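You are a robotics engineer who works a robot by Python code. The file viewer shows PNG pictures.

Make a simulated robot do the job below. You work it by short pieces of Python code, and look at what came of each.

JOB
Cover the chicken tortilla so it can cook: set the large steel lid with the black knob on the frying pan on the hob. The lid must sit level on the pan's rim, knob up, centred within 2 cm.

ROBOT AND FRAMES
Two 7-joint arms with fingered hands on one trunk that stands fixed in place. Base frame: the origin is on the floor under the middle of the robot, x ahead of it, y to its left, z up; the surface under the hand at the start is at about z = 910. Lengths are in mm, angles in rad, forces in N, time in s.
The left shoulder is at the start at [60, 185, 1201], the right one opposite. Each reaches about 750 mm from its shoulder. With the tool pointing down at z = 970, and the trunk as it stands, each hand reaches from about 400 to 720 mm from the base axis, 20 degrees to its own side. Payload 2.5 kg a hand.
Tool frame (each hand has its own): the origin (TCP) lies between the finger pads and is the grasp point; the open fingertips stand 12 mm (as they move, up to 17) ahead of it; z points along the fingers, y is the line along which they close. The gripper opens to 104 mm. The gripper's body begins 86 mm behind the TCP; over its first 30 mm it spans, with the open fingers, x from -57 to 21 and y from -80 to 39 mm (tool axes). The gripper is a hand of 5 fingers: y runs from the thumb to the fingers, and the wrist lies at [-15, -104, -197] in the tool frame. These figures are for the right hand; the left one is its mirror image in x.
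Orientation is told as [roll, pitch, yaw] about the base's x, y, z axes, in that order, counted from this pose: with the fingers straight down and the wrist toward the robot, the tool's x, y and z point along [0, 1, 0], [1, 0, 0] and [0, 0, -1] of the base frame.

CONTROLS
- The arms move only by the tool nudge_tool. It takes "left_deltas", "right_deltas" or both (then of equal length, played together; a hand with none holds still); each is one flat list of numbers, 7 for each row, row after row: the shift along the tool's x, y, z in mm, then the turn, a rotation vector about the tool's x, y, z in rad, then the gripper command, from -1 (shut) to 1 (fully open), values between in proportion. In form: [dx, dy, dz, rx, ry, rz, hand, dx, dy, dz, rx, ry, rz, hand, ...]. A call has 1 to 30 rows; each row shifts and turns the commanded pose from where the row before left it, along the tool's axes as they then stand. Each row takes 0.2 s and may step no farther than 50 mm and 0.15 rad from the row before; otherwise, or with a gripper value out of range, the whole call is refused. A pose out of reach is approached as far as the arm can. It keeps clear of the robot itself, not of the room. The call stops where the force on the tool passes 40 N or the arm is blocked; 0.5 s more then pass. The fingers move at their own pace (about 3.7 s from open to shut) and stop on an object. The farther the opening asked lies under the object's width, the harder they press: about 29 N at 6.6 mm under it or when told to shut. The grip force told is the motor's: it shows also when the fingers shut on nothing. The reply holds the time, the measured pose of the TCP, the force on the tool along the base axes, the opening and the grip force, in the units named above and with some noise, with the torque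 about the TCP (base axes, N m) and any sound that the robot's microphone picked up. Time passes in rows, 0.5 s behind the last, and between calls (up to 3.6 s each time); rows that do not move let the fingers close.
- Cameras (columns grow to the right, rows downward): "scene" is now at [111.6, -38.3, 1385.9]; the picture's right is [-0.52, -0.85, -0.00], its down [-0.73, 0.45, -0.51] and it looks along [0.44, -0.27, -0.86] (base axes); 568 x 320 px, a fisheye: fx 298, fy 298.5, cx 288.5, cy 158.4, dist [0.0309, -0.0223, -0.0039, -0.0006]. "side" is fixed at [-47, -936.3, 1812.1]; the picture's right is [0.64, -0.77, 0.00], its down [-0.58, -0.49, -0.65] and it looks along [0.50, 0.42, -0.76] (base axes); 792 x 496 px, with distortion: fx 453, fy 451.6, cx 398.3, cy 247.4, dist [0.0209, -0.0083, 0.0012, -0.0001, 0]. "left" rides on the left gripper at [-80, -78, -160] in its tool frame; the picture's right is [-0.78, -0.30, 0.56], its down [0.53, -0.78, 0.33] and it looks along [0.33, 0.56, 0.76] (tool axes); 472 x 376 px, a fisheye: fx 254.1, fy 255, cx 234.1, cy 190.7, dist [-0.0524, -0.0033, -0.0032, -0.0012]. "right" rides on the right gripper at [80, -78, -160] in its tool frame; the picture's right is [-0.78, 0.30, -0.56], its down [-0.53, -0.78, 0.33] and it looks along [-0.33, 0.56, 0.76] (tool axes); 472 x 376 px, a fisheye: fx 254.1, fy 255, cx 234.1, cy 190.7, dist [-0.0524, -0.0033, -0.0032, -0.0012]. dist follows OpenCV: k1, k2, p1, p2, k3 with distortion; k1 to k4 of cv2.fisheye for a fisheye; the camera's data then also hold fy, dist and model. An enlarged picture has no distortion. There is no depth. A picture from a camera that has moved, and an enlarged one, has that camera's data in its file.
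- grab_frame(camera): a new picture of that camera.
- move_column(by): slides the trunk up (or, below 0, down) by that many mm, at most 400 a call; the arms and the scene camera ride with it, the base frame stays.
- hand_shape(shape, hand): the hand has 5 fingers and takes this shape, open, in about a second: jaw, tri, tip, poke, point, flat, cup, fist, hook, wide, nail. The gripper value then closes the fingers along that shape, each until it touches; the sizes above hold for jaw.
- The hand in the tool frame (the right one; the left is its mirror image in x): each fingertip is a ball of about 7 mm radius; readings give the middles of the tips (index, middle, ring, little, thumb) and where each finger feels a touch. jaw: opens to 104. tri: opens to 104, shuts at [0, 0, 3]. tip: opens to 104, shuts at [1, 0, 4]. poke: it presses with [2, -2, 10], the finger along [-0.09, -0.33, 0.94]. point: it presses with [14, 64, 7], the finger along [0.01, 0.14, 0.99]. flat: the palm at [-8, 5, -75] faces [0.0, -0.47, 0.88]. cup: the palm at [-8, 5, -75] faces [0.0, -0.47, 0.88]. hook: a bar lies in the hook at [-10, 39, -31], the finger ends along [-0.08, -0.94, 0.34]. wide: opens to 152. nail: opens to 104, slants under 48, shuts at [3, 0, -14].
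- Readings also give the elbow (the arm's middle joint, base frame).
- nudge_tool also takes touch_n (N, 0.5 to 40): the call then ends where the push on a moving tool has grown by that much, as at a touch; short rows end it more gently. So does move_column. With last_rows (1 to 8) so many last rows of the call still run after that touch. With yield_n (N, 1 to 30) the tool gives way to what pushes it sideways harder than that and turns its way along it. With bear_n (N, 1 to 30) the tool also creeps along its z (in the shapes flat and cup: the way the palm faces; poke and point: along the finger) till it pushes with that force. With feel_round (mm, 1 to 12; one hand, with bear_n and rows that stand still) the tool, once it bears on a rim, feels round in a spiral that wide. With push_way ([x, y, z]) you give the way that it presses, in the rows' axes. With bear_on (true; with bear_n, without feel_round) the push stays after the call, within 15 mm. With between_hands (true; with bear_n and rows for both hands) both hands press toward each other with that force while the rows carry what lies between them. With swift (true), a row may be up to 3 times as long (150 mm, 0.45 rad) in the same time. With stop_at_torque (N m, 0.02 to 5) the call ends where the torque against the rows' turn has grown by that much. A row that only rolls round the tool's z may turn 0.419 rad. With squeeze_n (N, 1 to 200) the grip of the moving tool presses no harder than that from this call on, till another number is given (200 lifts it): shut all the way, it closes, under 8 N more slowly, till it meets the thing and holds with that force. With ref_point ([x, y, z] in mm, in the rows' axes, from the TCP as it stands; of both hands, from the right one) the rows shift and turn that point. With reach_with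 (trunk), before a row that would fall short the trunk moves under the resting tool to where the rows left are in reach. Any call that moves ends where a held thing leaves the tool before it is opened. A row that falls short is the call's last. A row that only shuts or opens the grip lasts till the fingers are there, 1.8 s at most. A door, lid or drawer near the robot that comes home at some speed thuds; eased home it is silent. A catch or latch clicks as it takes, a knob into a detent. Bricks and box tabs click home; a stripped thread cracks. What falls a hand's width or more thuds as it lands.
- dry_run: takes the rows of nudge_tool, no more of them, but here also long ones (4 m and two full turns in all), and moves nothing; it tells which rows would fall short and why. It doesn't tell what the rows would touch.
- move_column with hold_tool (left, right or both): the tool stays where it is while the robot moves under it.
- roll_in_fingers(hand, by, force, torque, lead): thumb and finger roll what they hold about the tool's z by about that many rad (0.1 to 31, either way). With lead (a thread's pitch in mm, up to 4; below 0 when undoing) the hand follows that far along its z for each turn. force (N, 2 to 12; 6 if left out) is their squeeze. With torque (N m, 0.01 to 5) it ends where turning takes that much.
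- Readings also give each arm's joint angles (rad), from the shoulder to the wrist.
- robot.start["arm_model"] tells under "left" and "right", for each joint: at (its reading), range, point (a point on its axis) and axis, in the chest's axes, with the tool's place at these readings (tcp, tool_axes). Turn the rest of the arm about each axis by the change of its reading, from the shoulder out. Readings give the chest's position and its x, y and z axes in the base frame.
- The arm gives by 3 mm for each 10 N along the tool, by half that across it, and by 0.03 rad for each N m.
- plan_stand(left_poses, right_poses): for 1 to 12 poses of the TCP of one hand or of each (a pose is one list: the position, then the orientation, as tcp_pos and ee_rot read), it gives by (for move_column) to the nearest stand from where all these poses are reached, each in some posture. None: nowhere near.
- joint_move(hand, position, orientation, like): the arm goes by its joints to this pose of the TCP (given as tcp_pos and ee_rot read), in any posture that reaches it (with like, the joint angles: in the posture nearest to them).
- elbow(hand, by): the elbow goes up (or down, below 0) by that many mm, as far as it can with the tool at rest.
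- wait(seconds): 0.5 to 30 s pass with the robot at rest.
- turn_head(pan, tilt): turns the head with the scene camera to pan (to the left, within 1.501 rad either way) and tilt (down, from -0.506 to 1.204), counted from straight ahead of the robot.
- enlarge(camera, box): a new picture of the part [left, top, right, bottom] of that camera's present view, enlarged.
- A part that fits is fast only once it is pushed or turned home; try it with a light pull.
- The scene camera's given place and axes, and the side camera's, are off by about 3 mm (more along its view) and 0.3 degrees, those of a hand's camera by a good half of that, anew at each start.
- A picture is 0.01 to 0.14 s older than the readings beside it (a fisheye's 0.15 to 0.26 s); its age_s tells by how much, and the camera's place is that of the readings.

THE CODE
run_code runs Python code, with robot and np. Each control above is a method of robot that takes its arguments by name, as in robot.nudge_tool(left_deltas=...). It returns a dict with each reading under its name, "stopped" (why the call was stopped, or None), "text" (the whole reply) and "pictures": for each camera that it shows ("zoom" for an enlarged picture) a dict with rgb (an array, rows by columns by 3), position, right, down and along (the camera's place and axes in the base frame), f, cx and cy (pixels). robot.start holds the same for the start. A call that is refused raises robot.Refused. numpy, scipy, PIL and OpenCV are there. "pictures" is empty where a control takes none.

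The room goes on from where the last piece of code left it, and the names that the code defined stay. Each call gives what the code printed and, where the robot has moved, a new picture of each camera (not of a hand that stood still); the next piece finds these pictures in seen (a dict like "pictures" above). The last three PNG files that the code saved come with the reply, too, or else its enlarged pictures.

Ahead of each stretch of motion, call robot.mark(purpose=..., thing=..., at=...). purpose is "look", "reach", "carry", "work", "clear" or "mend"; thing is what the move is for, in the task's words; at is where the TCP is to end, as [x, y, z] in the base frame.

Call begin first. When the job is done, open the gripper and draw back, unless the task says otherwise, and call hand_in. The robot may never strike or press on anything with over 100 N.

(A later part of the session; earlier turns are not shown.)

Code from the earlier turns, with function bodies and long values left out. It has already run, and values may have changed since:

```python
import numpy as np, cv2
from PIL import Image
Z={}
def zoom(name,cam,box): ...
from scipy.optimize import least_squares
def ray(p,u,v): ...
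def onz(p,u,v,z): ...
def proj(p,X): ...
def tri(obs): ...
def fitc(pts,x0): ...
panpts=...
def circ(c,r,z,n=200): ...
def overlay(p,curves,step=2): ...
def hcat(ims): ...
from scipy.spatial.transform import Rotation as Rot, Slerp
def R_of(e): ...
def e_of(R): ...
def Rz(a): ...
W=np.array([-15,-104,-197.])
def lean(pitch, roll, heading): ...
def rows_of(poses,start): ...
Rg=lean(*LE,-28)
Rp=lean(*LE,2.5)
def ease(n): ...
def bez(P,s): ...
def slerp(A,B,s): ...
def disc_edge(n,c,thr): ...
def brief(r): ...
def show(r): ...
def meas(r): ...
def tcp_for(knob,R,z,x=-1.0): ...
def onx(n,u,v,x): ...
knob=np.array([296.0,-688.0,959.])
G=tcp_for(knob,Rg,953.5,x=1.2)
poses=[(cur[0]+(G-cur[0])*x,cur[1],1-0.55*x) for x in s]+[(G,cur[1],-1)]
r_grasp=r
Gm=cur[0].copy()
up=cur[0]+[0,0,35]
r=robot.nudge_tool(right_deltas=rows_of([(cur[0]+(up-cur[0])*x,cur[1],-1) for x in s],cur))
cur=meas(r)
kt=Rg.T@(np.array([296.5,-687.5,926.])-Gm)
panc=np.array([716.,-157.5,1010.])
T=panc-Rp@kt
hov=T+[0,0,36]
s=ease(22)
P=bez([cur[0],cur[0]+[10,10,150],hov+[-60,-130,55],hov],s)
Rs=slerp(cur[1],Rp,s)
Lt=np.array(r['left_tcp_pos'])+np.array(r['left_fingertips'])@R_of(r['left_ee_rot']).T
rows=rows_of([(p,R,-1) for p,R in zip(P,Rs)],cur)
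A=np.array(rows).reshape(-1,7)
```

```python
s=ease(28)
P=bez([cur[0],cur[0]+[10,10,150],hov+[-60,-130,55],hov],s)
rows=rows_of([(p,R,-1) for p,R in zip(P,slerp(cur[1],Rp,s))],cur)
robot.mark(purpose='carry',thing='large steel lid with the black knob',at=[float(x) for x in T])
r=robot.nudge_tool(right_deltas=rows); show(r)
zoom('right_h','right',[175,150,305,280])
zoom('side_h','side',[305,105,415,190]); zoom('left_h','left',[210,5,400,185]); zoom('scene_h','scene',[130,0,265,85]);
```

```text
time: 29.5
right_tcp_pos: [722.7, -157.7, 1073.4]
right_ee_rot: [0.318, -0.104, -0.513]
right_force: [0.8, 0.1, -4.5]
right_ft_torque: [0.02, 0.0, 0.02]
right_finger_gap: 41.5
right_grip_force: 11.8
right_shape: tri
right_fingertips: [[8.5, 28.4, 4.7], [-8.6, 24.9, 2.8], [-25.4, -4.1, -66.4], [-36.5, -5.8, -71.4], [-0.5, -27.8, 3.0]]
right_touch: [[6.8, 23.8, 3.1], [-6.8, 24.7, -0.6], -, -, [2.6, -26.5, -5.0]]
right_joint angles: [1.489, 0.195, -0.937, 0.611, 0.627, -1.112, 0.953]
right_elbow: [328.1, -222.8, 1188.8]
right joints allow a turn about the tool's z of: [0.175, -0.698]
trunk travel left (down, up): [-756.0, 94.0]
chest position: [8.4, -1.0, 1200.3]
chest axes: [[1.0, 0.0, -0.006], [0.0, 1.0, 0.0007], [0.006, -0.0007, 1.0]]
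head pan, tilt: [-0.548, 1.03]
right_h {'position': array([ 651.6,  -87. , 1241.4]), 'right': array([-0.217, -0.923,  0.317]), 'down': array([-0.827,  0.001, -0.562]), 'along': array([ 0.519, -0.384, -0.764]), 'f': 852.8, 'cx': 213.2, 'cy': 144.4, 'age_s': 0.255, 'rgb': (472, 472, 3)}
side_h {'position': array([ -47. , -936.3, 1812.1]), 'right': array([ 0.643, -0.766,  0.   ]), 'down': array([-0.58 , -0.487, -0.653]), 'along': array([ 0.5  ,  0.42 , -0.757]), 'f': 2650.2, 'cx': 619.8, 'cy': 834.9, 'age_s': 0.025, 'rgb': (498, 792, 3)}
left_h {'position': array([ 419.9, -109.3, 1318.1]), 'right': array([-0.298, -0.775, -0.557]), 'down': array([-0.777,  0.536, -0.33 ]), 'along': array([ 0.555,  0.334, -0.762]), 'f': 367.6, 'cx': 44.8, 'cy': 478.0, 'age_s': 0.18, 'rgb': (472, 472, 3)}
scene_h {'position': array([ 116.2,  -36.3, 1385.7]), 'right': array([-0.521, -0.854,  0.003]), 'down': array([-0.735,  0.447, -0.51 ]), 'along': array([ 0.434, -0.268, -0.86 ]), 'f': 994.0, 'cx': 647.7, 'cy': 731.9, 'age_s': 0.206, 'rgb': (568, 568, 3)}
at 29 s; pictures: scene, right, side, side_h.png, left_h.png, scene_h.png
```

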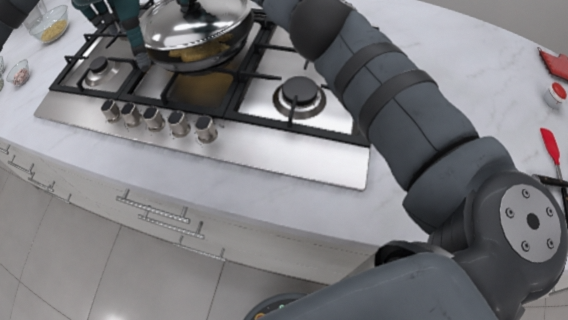

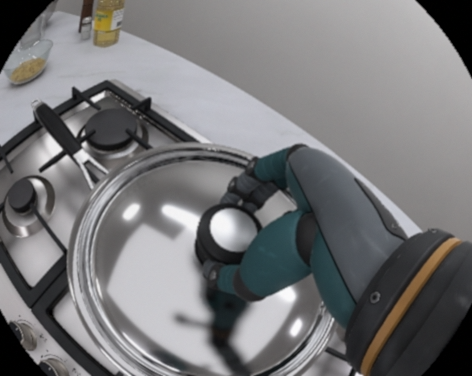

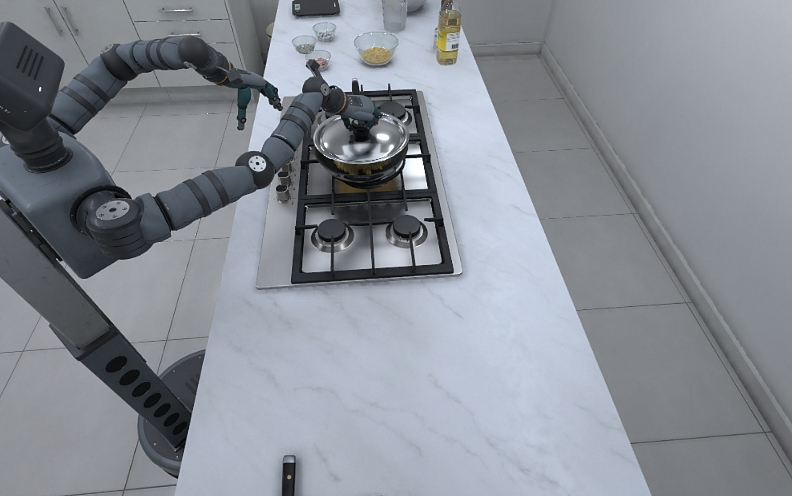

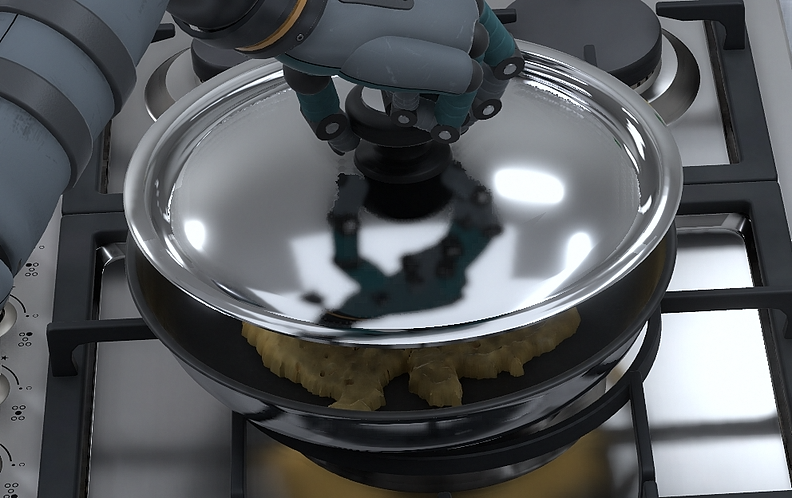

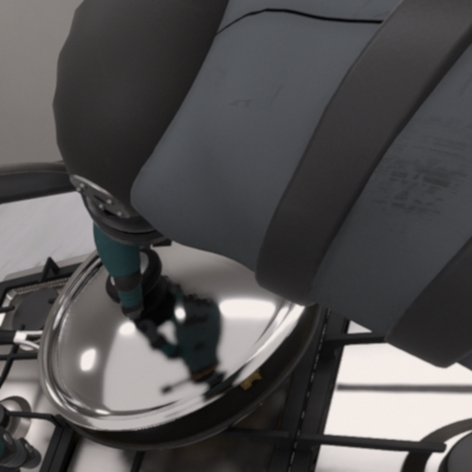

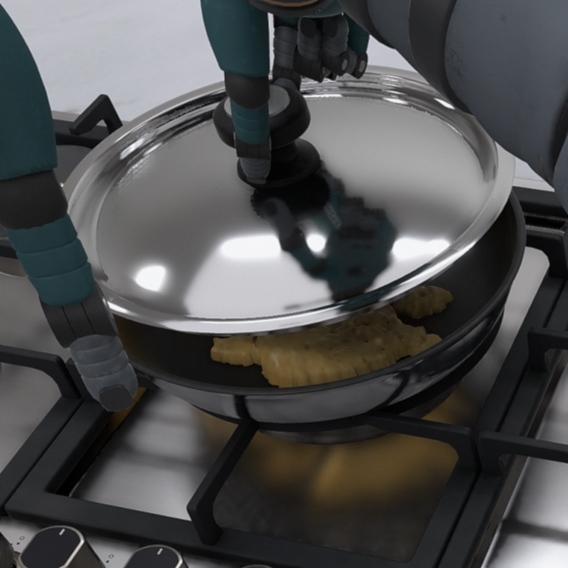

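```python
cur=meas(r); lc=cur[0]+cur[1]@kt; print('lid by kinematics',lc)
lp={'side_h':[(123,203),(683,178),(400,348),(150,131),(200,86),(600,70),(650,108),(150,265),(200,303),(300,338),(500,335),(600,292),(650,251)],
'scene_h':[(63,190),(100,143),(150,112),(210,85),(400,69),(515,170),(490,228),(440,274),(350,316),(230,335),(150,327)],
'left_h':[(38,360),(50,315),(80,271),(50,405),(110,432),(180,419),(240,381),(290,330)]}
pp={'side_pan2':[(125,228),(677,212),(400,52),(400,390),(250,84),(550,76),(180,127),(620,115),(180,325),(250,364),(550,358),(620,314)],
'scene_pan2':[(323,113),(517,225),(248,398),(198,133),(448,139),(98,187),(478,311),(378,374),(138,380)],
'left_pan2':panpts['left_pan']}
print('lid',fitc(lp,[720,-158,1046,135]),'pan',fitc(pp,[716,-158,1010,135]))
def fit1(n,pts,z):
    P=np.array([onz(Z[n],u,v,z) for u,v in pts])
    s=least_squares(lambda x:np.hypot(P[:,0]-x[0],P[:,1]-x[1])-x[2],[716,-157,135]); return s.x.round(1),np.abs(s.fun).max().round(1)
for a,b in zip(lp,pp):
    print(a,fit1(a,lp[a],lc[2]),b,fit1(b,pp[b],1010))
cv=[(circ(lc,135,lc[2]),(0,255,0)),(circ(panc,136.3,1010),(255,0,0))]
Image.fromarray(hcat([overlay(Z[n],cv,4) for n in lp])).save('o1.png')
```

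```text
lid by kinematics [ 721.889 -159.13  1045.694]
lid (array([ 716.3, -157.7, 1045.9,  132.1]), np.float64(3.14)) pan (array([ 714.3, -157.1, 1011. ,  135.9]), np.float64(1.79))
side_h (array([ 716.4, -157.5,  133. ]), np.float64(3.0)) side_pan2 (array([ 712.8, -156.7,  136. ]), np.float64(1.5))
scene_h (array([ 718.1, -157.2,  132.6]), np.float64(7.3)) scene_pan2 (array([ 717.6, -155.1,  137.1]), np.float64(1.3))
left_h (array([ 712.6, -152.1,  127.1]), np.float64(1.8)) left_pan2 (array([ 716.4, -157.9,  135.8]), np.float64(0.9))
at 29 s; pictures: o1.png
```

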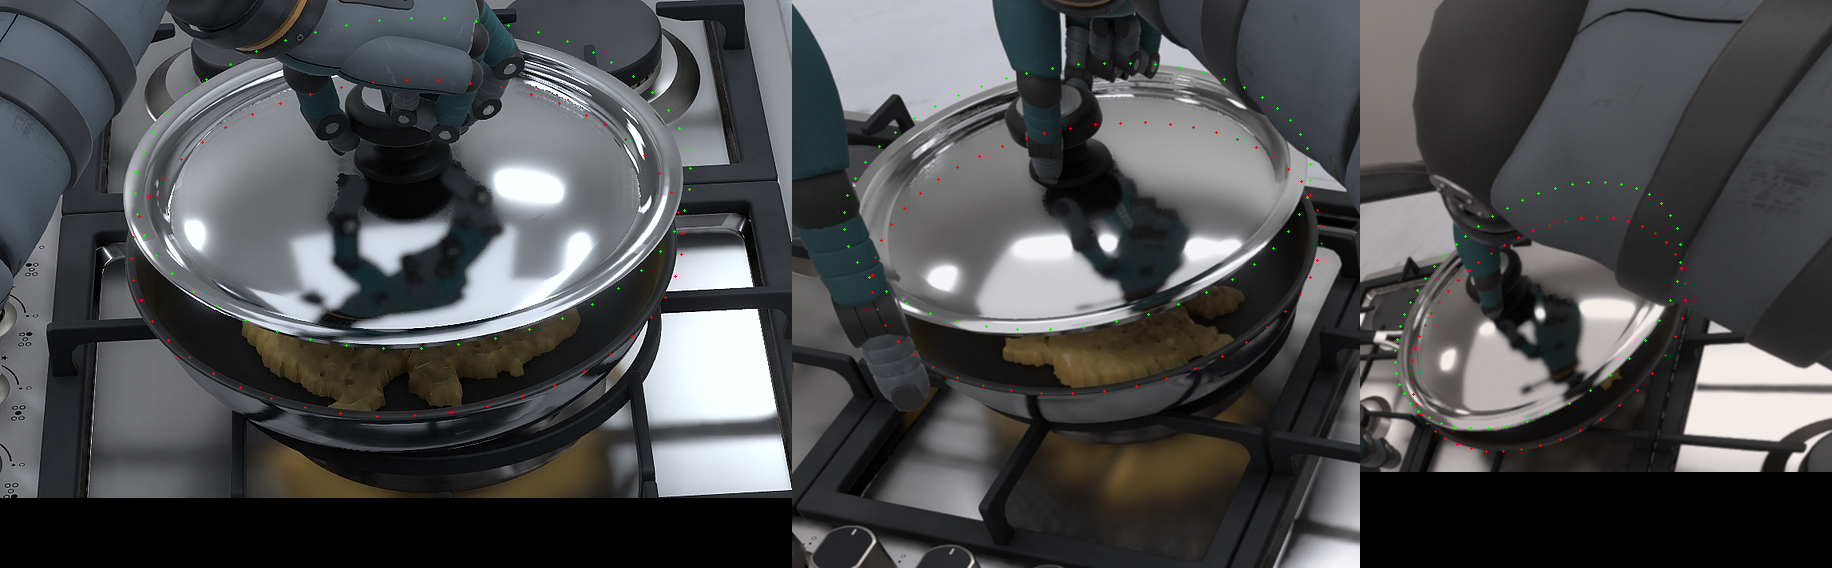

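```python
def fray(p,u,v):
    if p.get('model')=='fisheye':
        K=np.array([[p['f'],0,p['cx']],[0,p['fy'],p['cy']],[0,0,1.]])
        x,y=cv2.fisheye.undistortPoints(np.array([[[u,v]]],float),K,np.array(p['dist'],float))[0,0]
        d=p['along']+x*p['right']+y*p['down']; return np.array(p['position'],float),d/np.linalg.norm(d)
    return ray(p,u,v)
def fit3(pts,x0,rad=None,off={}):
    def res(x):
        n=np.array([x[3],x[4],1.]); n/=np.linalg.norm(n); out=[]
        for k,L in pts.items():
            c=x[:3]+np.array(off.get(k,[0,0,0]))
            for u,v in L:
                o,d=fray(Z[k],u,v); P=o+d*((c-o)@n)/(d@n); out.append(np.linalg.norm(P-c)-(rad or x[5]))
        return np.array(out)
    s=least_squares(res,list(x0)+[0,0]+([] if rad else [135]),loss='soft_l1',f_scale=1); return s.x,np.sqrt(np.mean(s.fun**2))
off={'side_h':[-3.2,0.8,0],'scene_h':[1.6,2.4,0],'left_h':[0.4,-0.4,0]}
print('lid',fit3(lp,lc,None,off)); print('lid',fit3(lp,lc,135.5,off))
print('pan',fit3(pp,panc,None,{b:off[a] for a,b in zip(lp,pp)}))
for k in ('side_h','scene_h'): print(k,fit3({k:lp[k]},lc,135.5,off))
Z['rfull']=seen['right']; 
Image.fromarray(cv2.resize(Z['rfull']['rgb'],None,fx=3,fy=3,interpolation=cv2.INTER_CUBIC)).save('o1.png')
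print(r_grasp['pictures'].keys())
if 'right' in r_grasp['pictures']:
    Z['rfull0']=r_grasp['pictures']['right']
    Image.fromarray(cv2.resize(Z['rfull0']['rgb'],None,fx=3,fy=3,interpolation=cv2.INTER_CUBIC)).save('o2.png')
Image.fromarray(hcat([Z[n]['rgb'] for n in ('right_g3','right_l1','right_h')])).save('o3.png')
```

```text
lid (array([ 719.425, -158.382, 1044.74 ,    0.021,    0.033,  135.658]), np.float64(1.7814841072129832))
lid (array([ 719.346, -158.379, 1044.754,    0.02 ,    0.033]), np.float64(1.7784989574661012))
pan (array([ 715.442, -157.723, 1010.221,   -0.007,   -0.003,  135.649]), np.float64(0.7988312215990447))
side_h (array([ 722.029, -155.836, 1042.308,    0.021,    0.021]), np.float64(0.6406275388443581))
scene_h (array([ 718.398, -158.216, 1045.556,    0.018,    0.037]), np.float64(0.5783481109366002))
dict_keys([])
at 29 s; pictures: o1.png, o3.png
```

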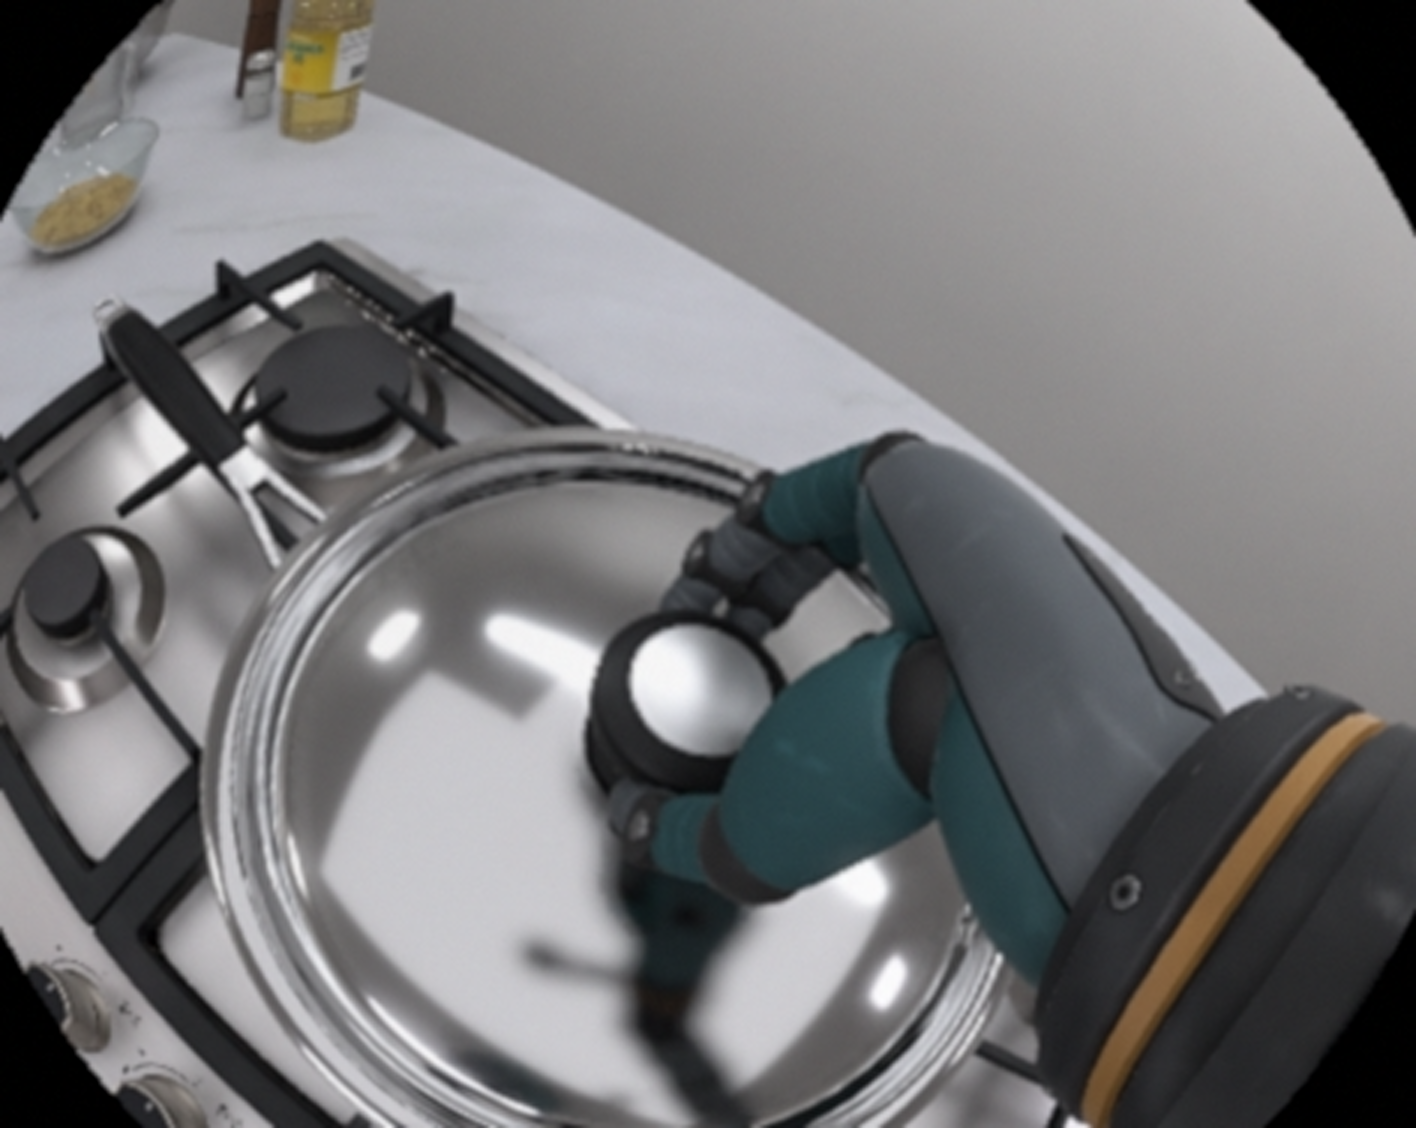

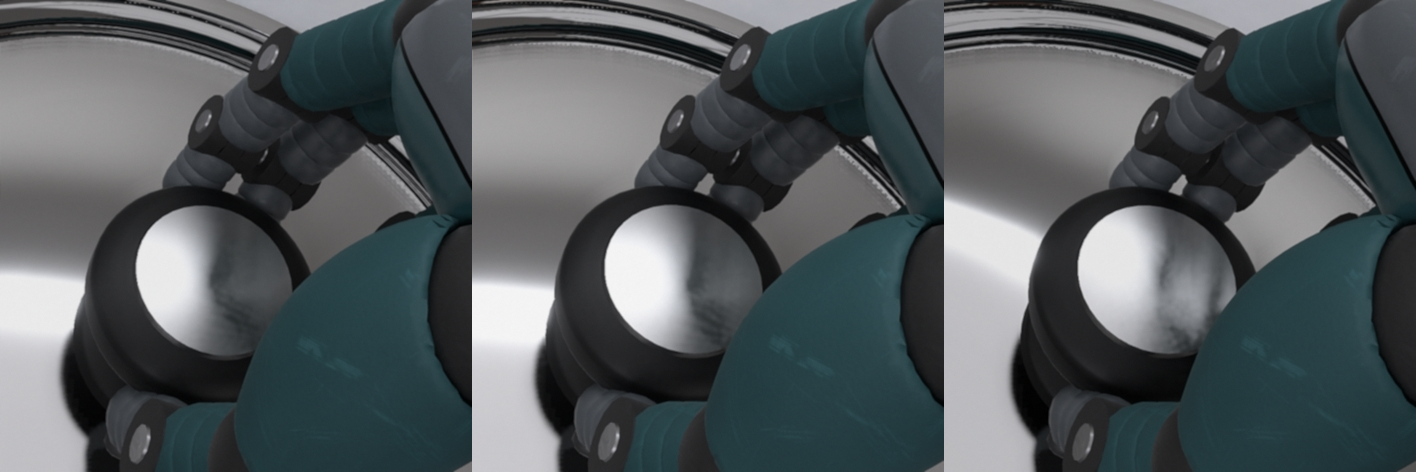

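```python
lc=np.array([719.9,-158.3,1044.7]); kt2=cur[1].T@(lc-cur[0])
Rl=Rot.from_rotvec([0.028,-0.02,0]).as_matrix()@cur[1]
tgt=np.array([715.7,-157.6])
dz=[3,8,13,18,22,25,27.5]+list(27.5+1.4*np.arange(1,9))
fr=np.clip(np.array(dz)/18,0,1)
poses=[]
for d,f,R in zip(dz,fr,slerp(cur[1],Rl,fr)):
    c=np.r_[lc[:2]+(tgt-lc[:2])*f,lc[2]-d]; poses.append((c-R@kt2,R,-1))
rows=rows_of(poses,cur); d=robot.dry_run(right_deltas=rows); print(d['text'])
if 'every row is in reach' in d['text']:
    robot.mark(purpose='carry',thing='large steel lid with the black knob',at=[float(x) for x in np.r_[tgt,1011]-Rl@kt2])
    r=robot.nudge_tool(right_deltas=rows,touch_n=4); show(r)
    cur=meas(r); print('lid centre',cur[0]+cur[1]@kt2)
zoom('side_s','side',[305,105,415,190]); zoom('left_s','left',[228,60,398,185]); zoom('scene_s','scene',[130,0,265,85]);
```

```text
every row is in reach
right fingertips at the last pose, as now bent (base frame): [[742.0, -165.0, 1036.0], [732.0, -178.0, 1031.0], [682.0, -194.0, 1087.0], [674.0, -204.0, 1087.0], [690.0, -145.0, 1028.0]]
time: 32.8
right_tcp_pos: [716.0, -156.5, 1035.3]
right_ee_rot: [0.345, -0.106, -0.513]
right_force: [2.0, -0.1, -1.8]
right_ft_torque: [-0.04, -0.04, 0.07]
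right_finger_gap: 37.2
right_grip_force: 12.1
right_shape: tri
right_fingertips: [[8.6, 26.9, 3.5], [-9.2, 21.3, 2.7], [-25.4, -4.1, -66.4], [-36.5, -5.8, -71.4], [1.5, -23.3, 2.4]]
right_touch: [[7.1, 25.3, -1.5], [-5.6, 21.8, -4.3], -, -, [1.9, -24.1, -10.0]]
right_joint angles: [1.365, 0.269, -0.934, 0.768, 0.592, -1.084, 1.035]
right_elbow: [324.0, -244.1, 1159.9]
right joints allow a turn about the tool's z of: [0.349, -0.698]
trunk travel left (down, up): [-756.0, 94.0]
chest position: [8.3, -0.7, 1200.4]
chest axes: [[1.0, 0.0002, -0.0059], [-0.0002, 1.0, 0.0005], [0.0059, -0.0005, 1.0]]
head pan, tilt: [-0.548, 1.03]
lid centre [ 713.629 -156.464 1006.555]
side_s {'position': array([ -47. , -936.3, 1812.1]), 'right': array([ 0.643, -0.766,  0.   ]), 'down': array([-0.58 , -0.487, -0.653]), 'along': array([ 0.5  ,  0.42 , -0.757]), 'f': 2650.2, 'cx': 619.8, 'cy': 834.9, 'age_s': 0.024, 'rgb': (498, 792, 3)}
left_s {'position': array([ 420.3, -109.3, 1317.5]), 'right': array([-0.296, -0.776, -0.557]), 'down': array([-0.778,  0.534, -0.33 ]), 'along': array([ 0.554,  0.336, -0.762]), 'f': 503.8, 'cx': 13.4, 'cy': 423.5, 'age_s': 0.179, 'rgb': (472, 472, 3)}
scene_s {'position': array([ 116. ,  -36. , 1385.7]), 'right': array([-0.521, -0.854,  0.003]), 'down': array([-0.735,  0.447, -0.51 ]), 'along': array([ 0.434, -0.268, -0.86 ]), 'f': 994.0, 'cx': 647.7, 'cy': 731.9, 'age_s': 0.205, 'rgb': (568, 568, 3)}
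at 33 s; pictures: scene, right, side, side_s.png, left_s.png, scene_s.png
```

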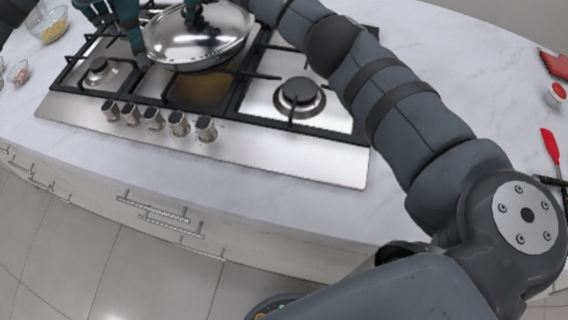

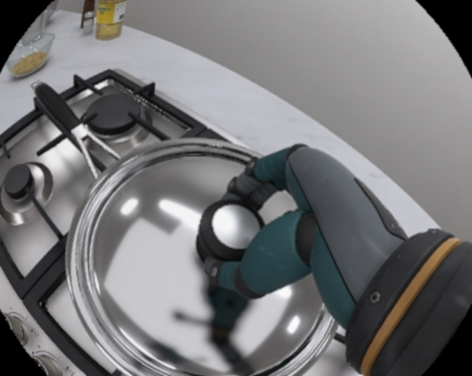

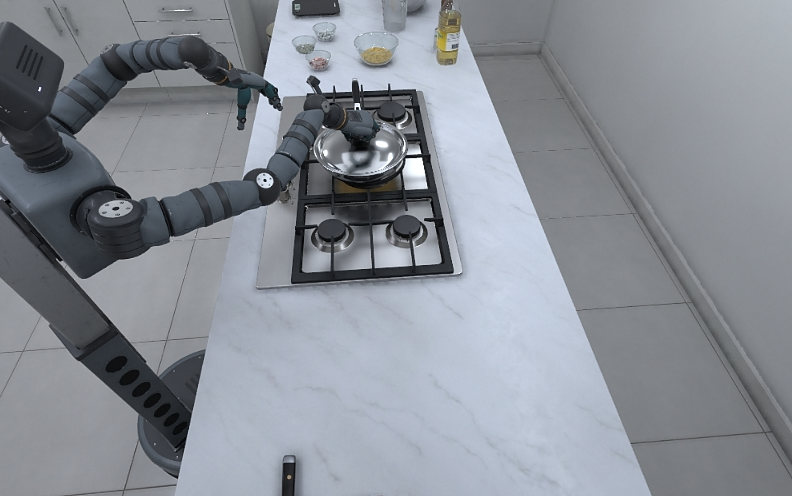

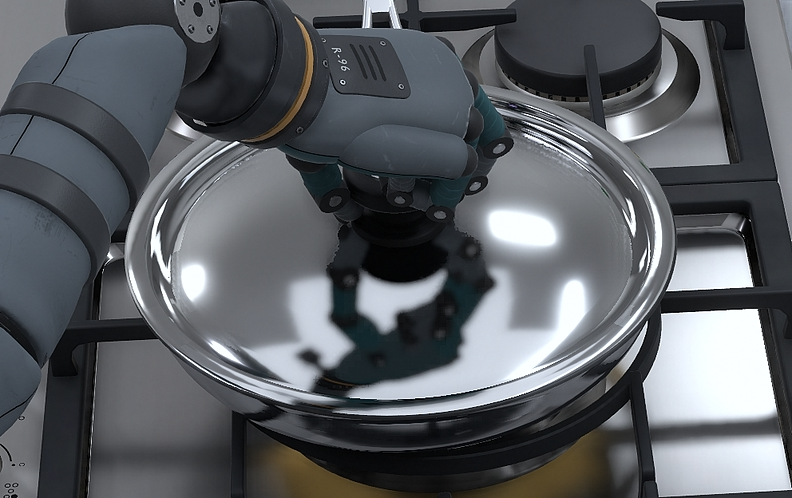

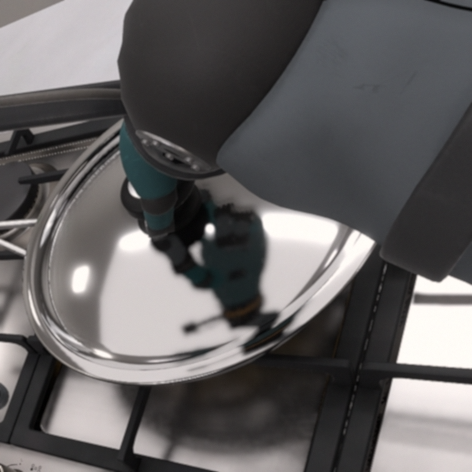

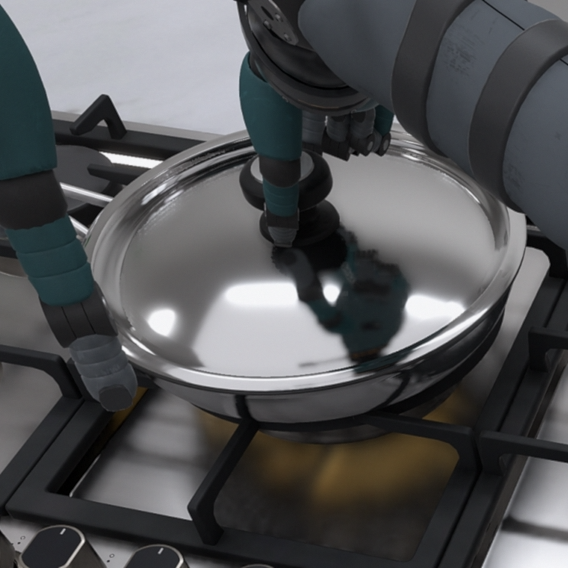

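```python
cur=meas(r); end=np.array([560.,-340.,1170.]); Re=Rz(-0.3)@cur[1]
s=ease(14)
P=bez([cur[0],cur[0]+[0,0,110],end+[70,80,0],end],s)
poses=[(cur[0],cur[1],0.4)]+[(p,R,1.0) for p,R in zip(P,slerp(cur[1],Re,np.clip((s-0.12)/0.88,0,1)))]
print(np.array(P[:6]).round(0))
rows=rows_of(poses,cur); d=robot.dry_run(right_deltas=rows); print(d['text'])
if 'every row is in reach' in d['text']:
    robot.mark(purpose='clear',thing='large steel lid with the black knob',at=[float(x) for x in end])
    r=robot.nudge_tool(right_deltas=rows); show(r)
zoom('side_e','side',[305,110,415,195]); zoom('left_e','left',[228,30,398,185]); zoom('scene_e','scene',[135,0,265,85]);
```

```text
[[ 716. -157. 1039.]
 [ 715. -157. 1051.]
 [ 713. -160. 1068.]
 [ 707. -168. 1091.]
 [ 695. -181. 1113.]
 [ 678. -201. 1133.]]
every row is in reach
right fingertips at the last pose, as now bent (base frame): [[581.0, -356.0, 1171.0], [566.0, -363.0, 1165.0], [517.0, -367.0, 1221.0], [506.0, -374.0, 1222.0], [542.0, -324.0, 1164.0]]
time: 37.2
right_tcp_pos: [556.2, -341.9, 1169.3]
right_ee_rot: [0.347, -0.108, -0.811]
right_force: [-0.1, 0.6, 0.8]
right_ft_torque: [0.03, 0.0, 0.0]
right_finger_gap: 98.2
right_grip_force: 0.1
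right_shape: tri
right_fingertips: [[8.2, 57.1, 2.8], [-9.0, 59.3, 3.6], [-25.7, -6.9, -54.8], [-36.2, -9.3, -60.5], [0.0, -58.9, 1.6]]
right_joint angles: [1.393, 0.963, -0.77, 1.609, 0.801, -1.669, 1.218]
right_elbow: [227.4, -398.7, 1185.9]
right joints allow a turn about the tool's z of: [1.396, -1.92]
trunk travel left (down, up): [-756.0, 94.0]
chest position: [5.7, -0.9, 1200.4]
chest axes: [[1.0, 0.0, -0.0042], [0.0, 1.0, 0.0017], [0.0042, -0.0017, 1.0]]
head pan, tilt: [-0.548, 1.03]
side_e {'position': array([ -47. , -936.3, 1812.1]), 'right': array([ 0.643, -0.766,  0.   ]), 'down': array([-0.58 , -0.487, -0.653]), 'along': array([ 0.5  ,  0.42 , -0.757]), 'f': 2650.2, 'cx': 619.8, 'cy': 805.4, 'age_s': 0.019, 'rgb': (498, 792, 3)}
left_e {'position': array([ 419.4, -109.7, 1317.8]), 'right': array([-0.297, -0.775, -0.558]), 'down': array([-0.777,  0.536, -0.33 ]), 'along': array([ 0.555,  0.335, -0.761]), 'f': 456.1, 'cx': 12.9, 'cy': 465.0, 'age_s': 0.174, 'rgb': (472, 472, 3)}
scene_e {'position': array([ 113.6,  -37.7, 1385.9]), 'right': array([-0.521, -0.854,  0.001]), 'down': array([-0.734,  0.448, -0.511]), 'along': array([ 0.436, -0.267, -0.86 ]), 'f': 1040.4, 'cx': 651.5, 'cy': 750.2, 'age_s': 0.199, 'rgb': (568, 568, 3)}
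at 37 s; pictures: scene, right, side, side_e.png, left_e.png, scene_e.png
```

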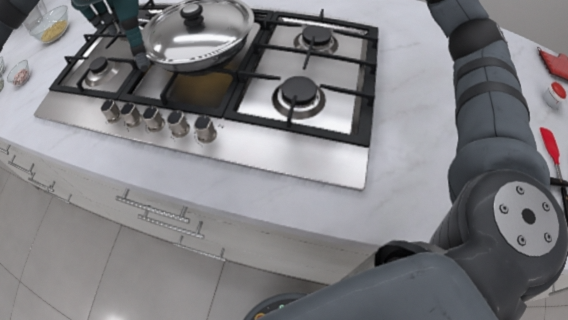

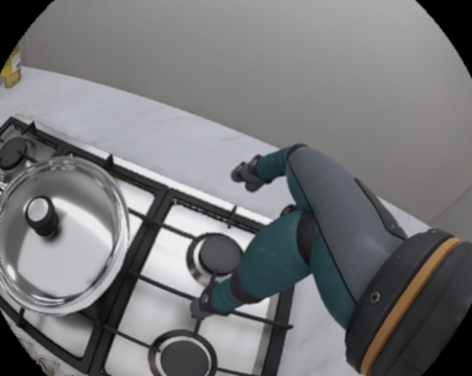

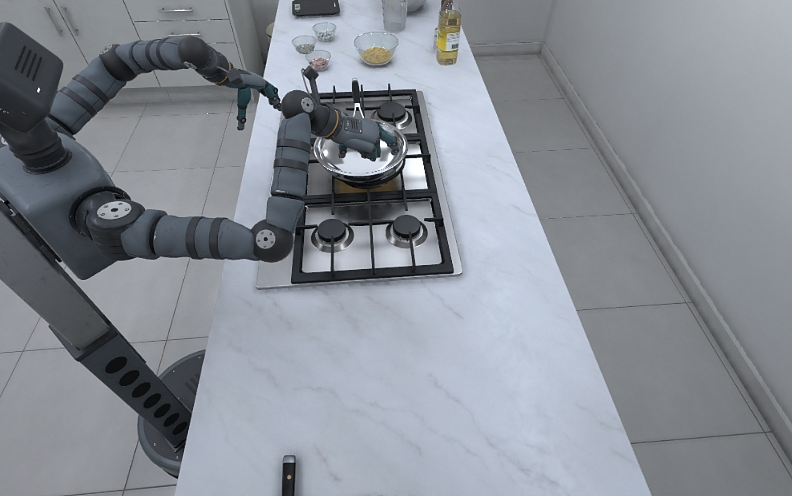

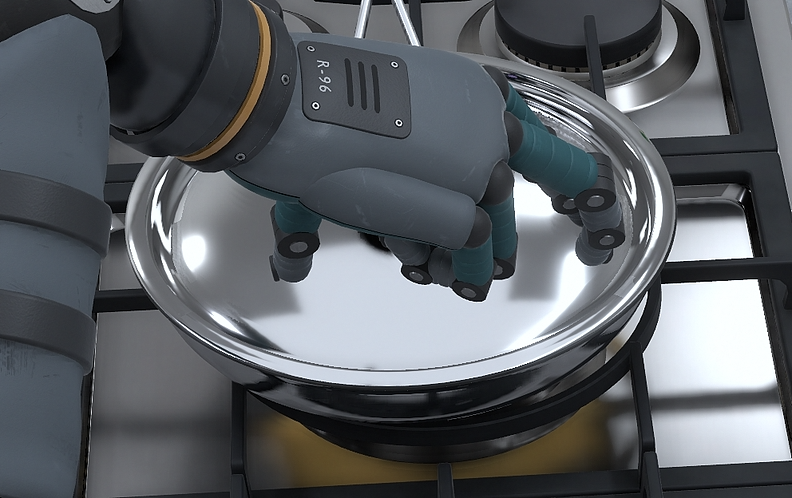

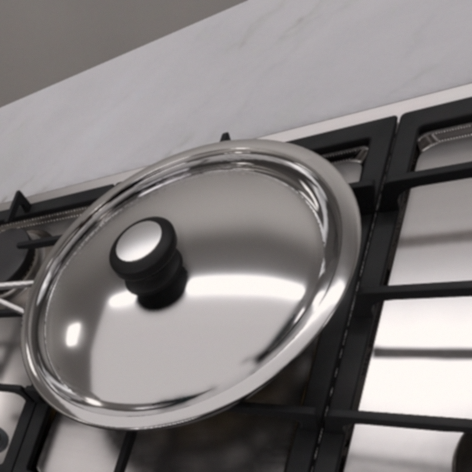

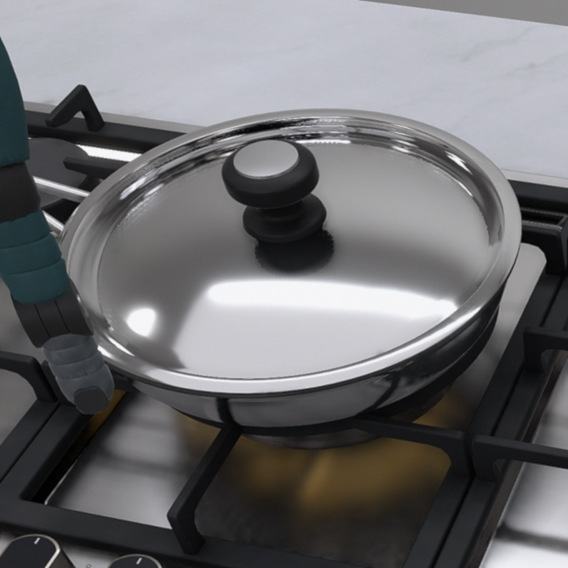

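```python
ep={'side_e':[(125,226),(677,210),(400,388),(620,112),(550,73),(180,323),(250,362),(550,356),(620,312)],
'scene_e':[(325,109),(521,222),(250,393),(200,129),(450,135),(100,183),(480,308),(380,369),(140,376)],
'left_e':[(250,139),(361,229),(21,333),(130,430),(150,165),(320,156),(60,238),(325,325),(230,405),(50,404)]}
print('lid',fit3(ep,panc,None,{'side_e':off['side_h'],'scene_e':off['scene_h'],'left_e':off['left_h']}))
print('knob top',tri([('scene_e',265,159),('left_e',138,240)]))
cv=[(circ(panc,136,1012),(255,0,0)),(circ(panc,17.5,1055),(0,255,0))]
zoom('right_e','right',[0,150,140,320])
Image.fromarray(hcat([overlay(Z[n],cv,4) for n in ('scene_e','left_e','right_e')])).save('o1.png')
```

```text
lid (array([ 715.212, -158.258, 1012.293,   -0.005,   -0.003,  135.663]), np.float64(0.7656667904825585))
knob top (array([ 717.543, -157.306, 1056.848]), [np.float64(1.8), np.float64(1.8)])
right_e {'position': array([ 506. , -258.7, 1337.8]), 'right': array([-0.484, -0.825,  0.291]), 'down': array([-0.778,  0.253, -0.575]), 'along': array([ 0.401, -0.504, -0.764]), 'f': 196.1, 'cx': 420.4, 'cy': 51.2, 'age_s': 0.248, 'rgb': (472, 472, 3)}
at 37 s; pictures: right_e.png, o1.png
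```

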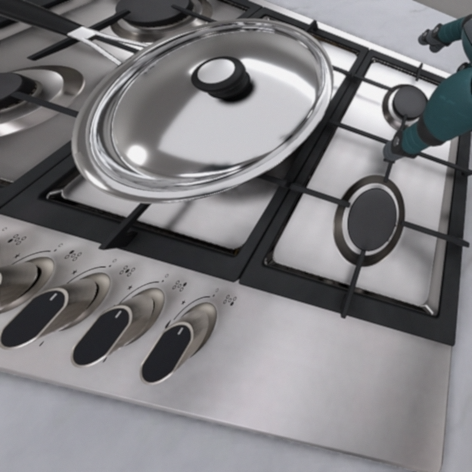

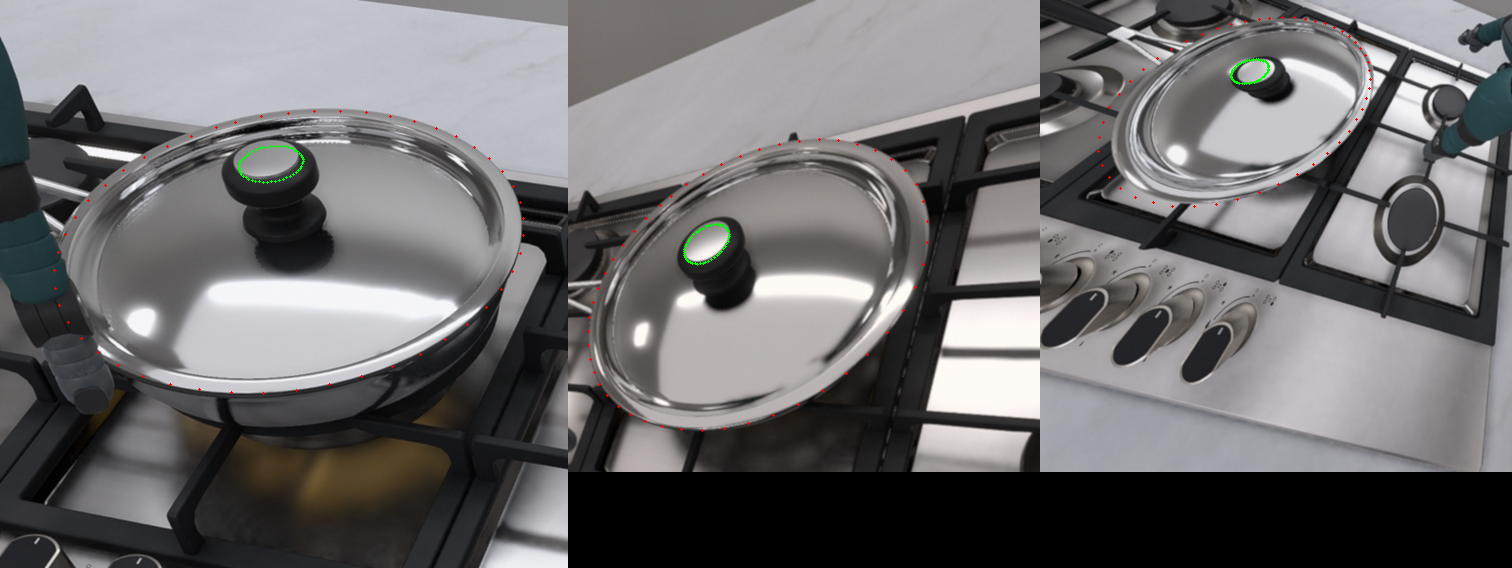

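Request:
hand_in()

```text
Handed in.
```

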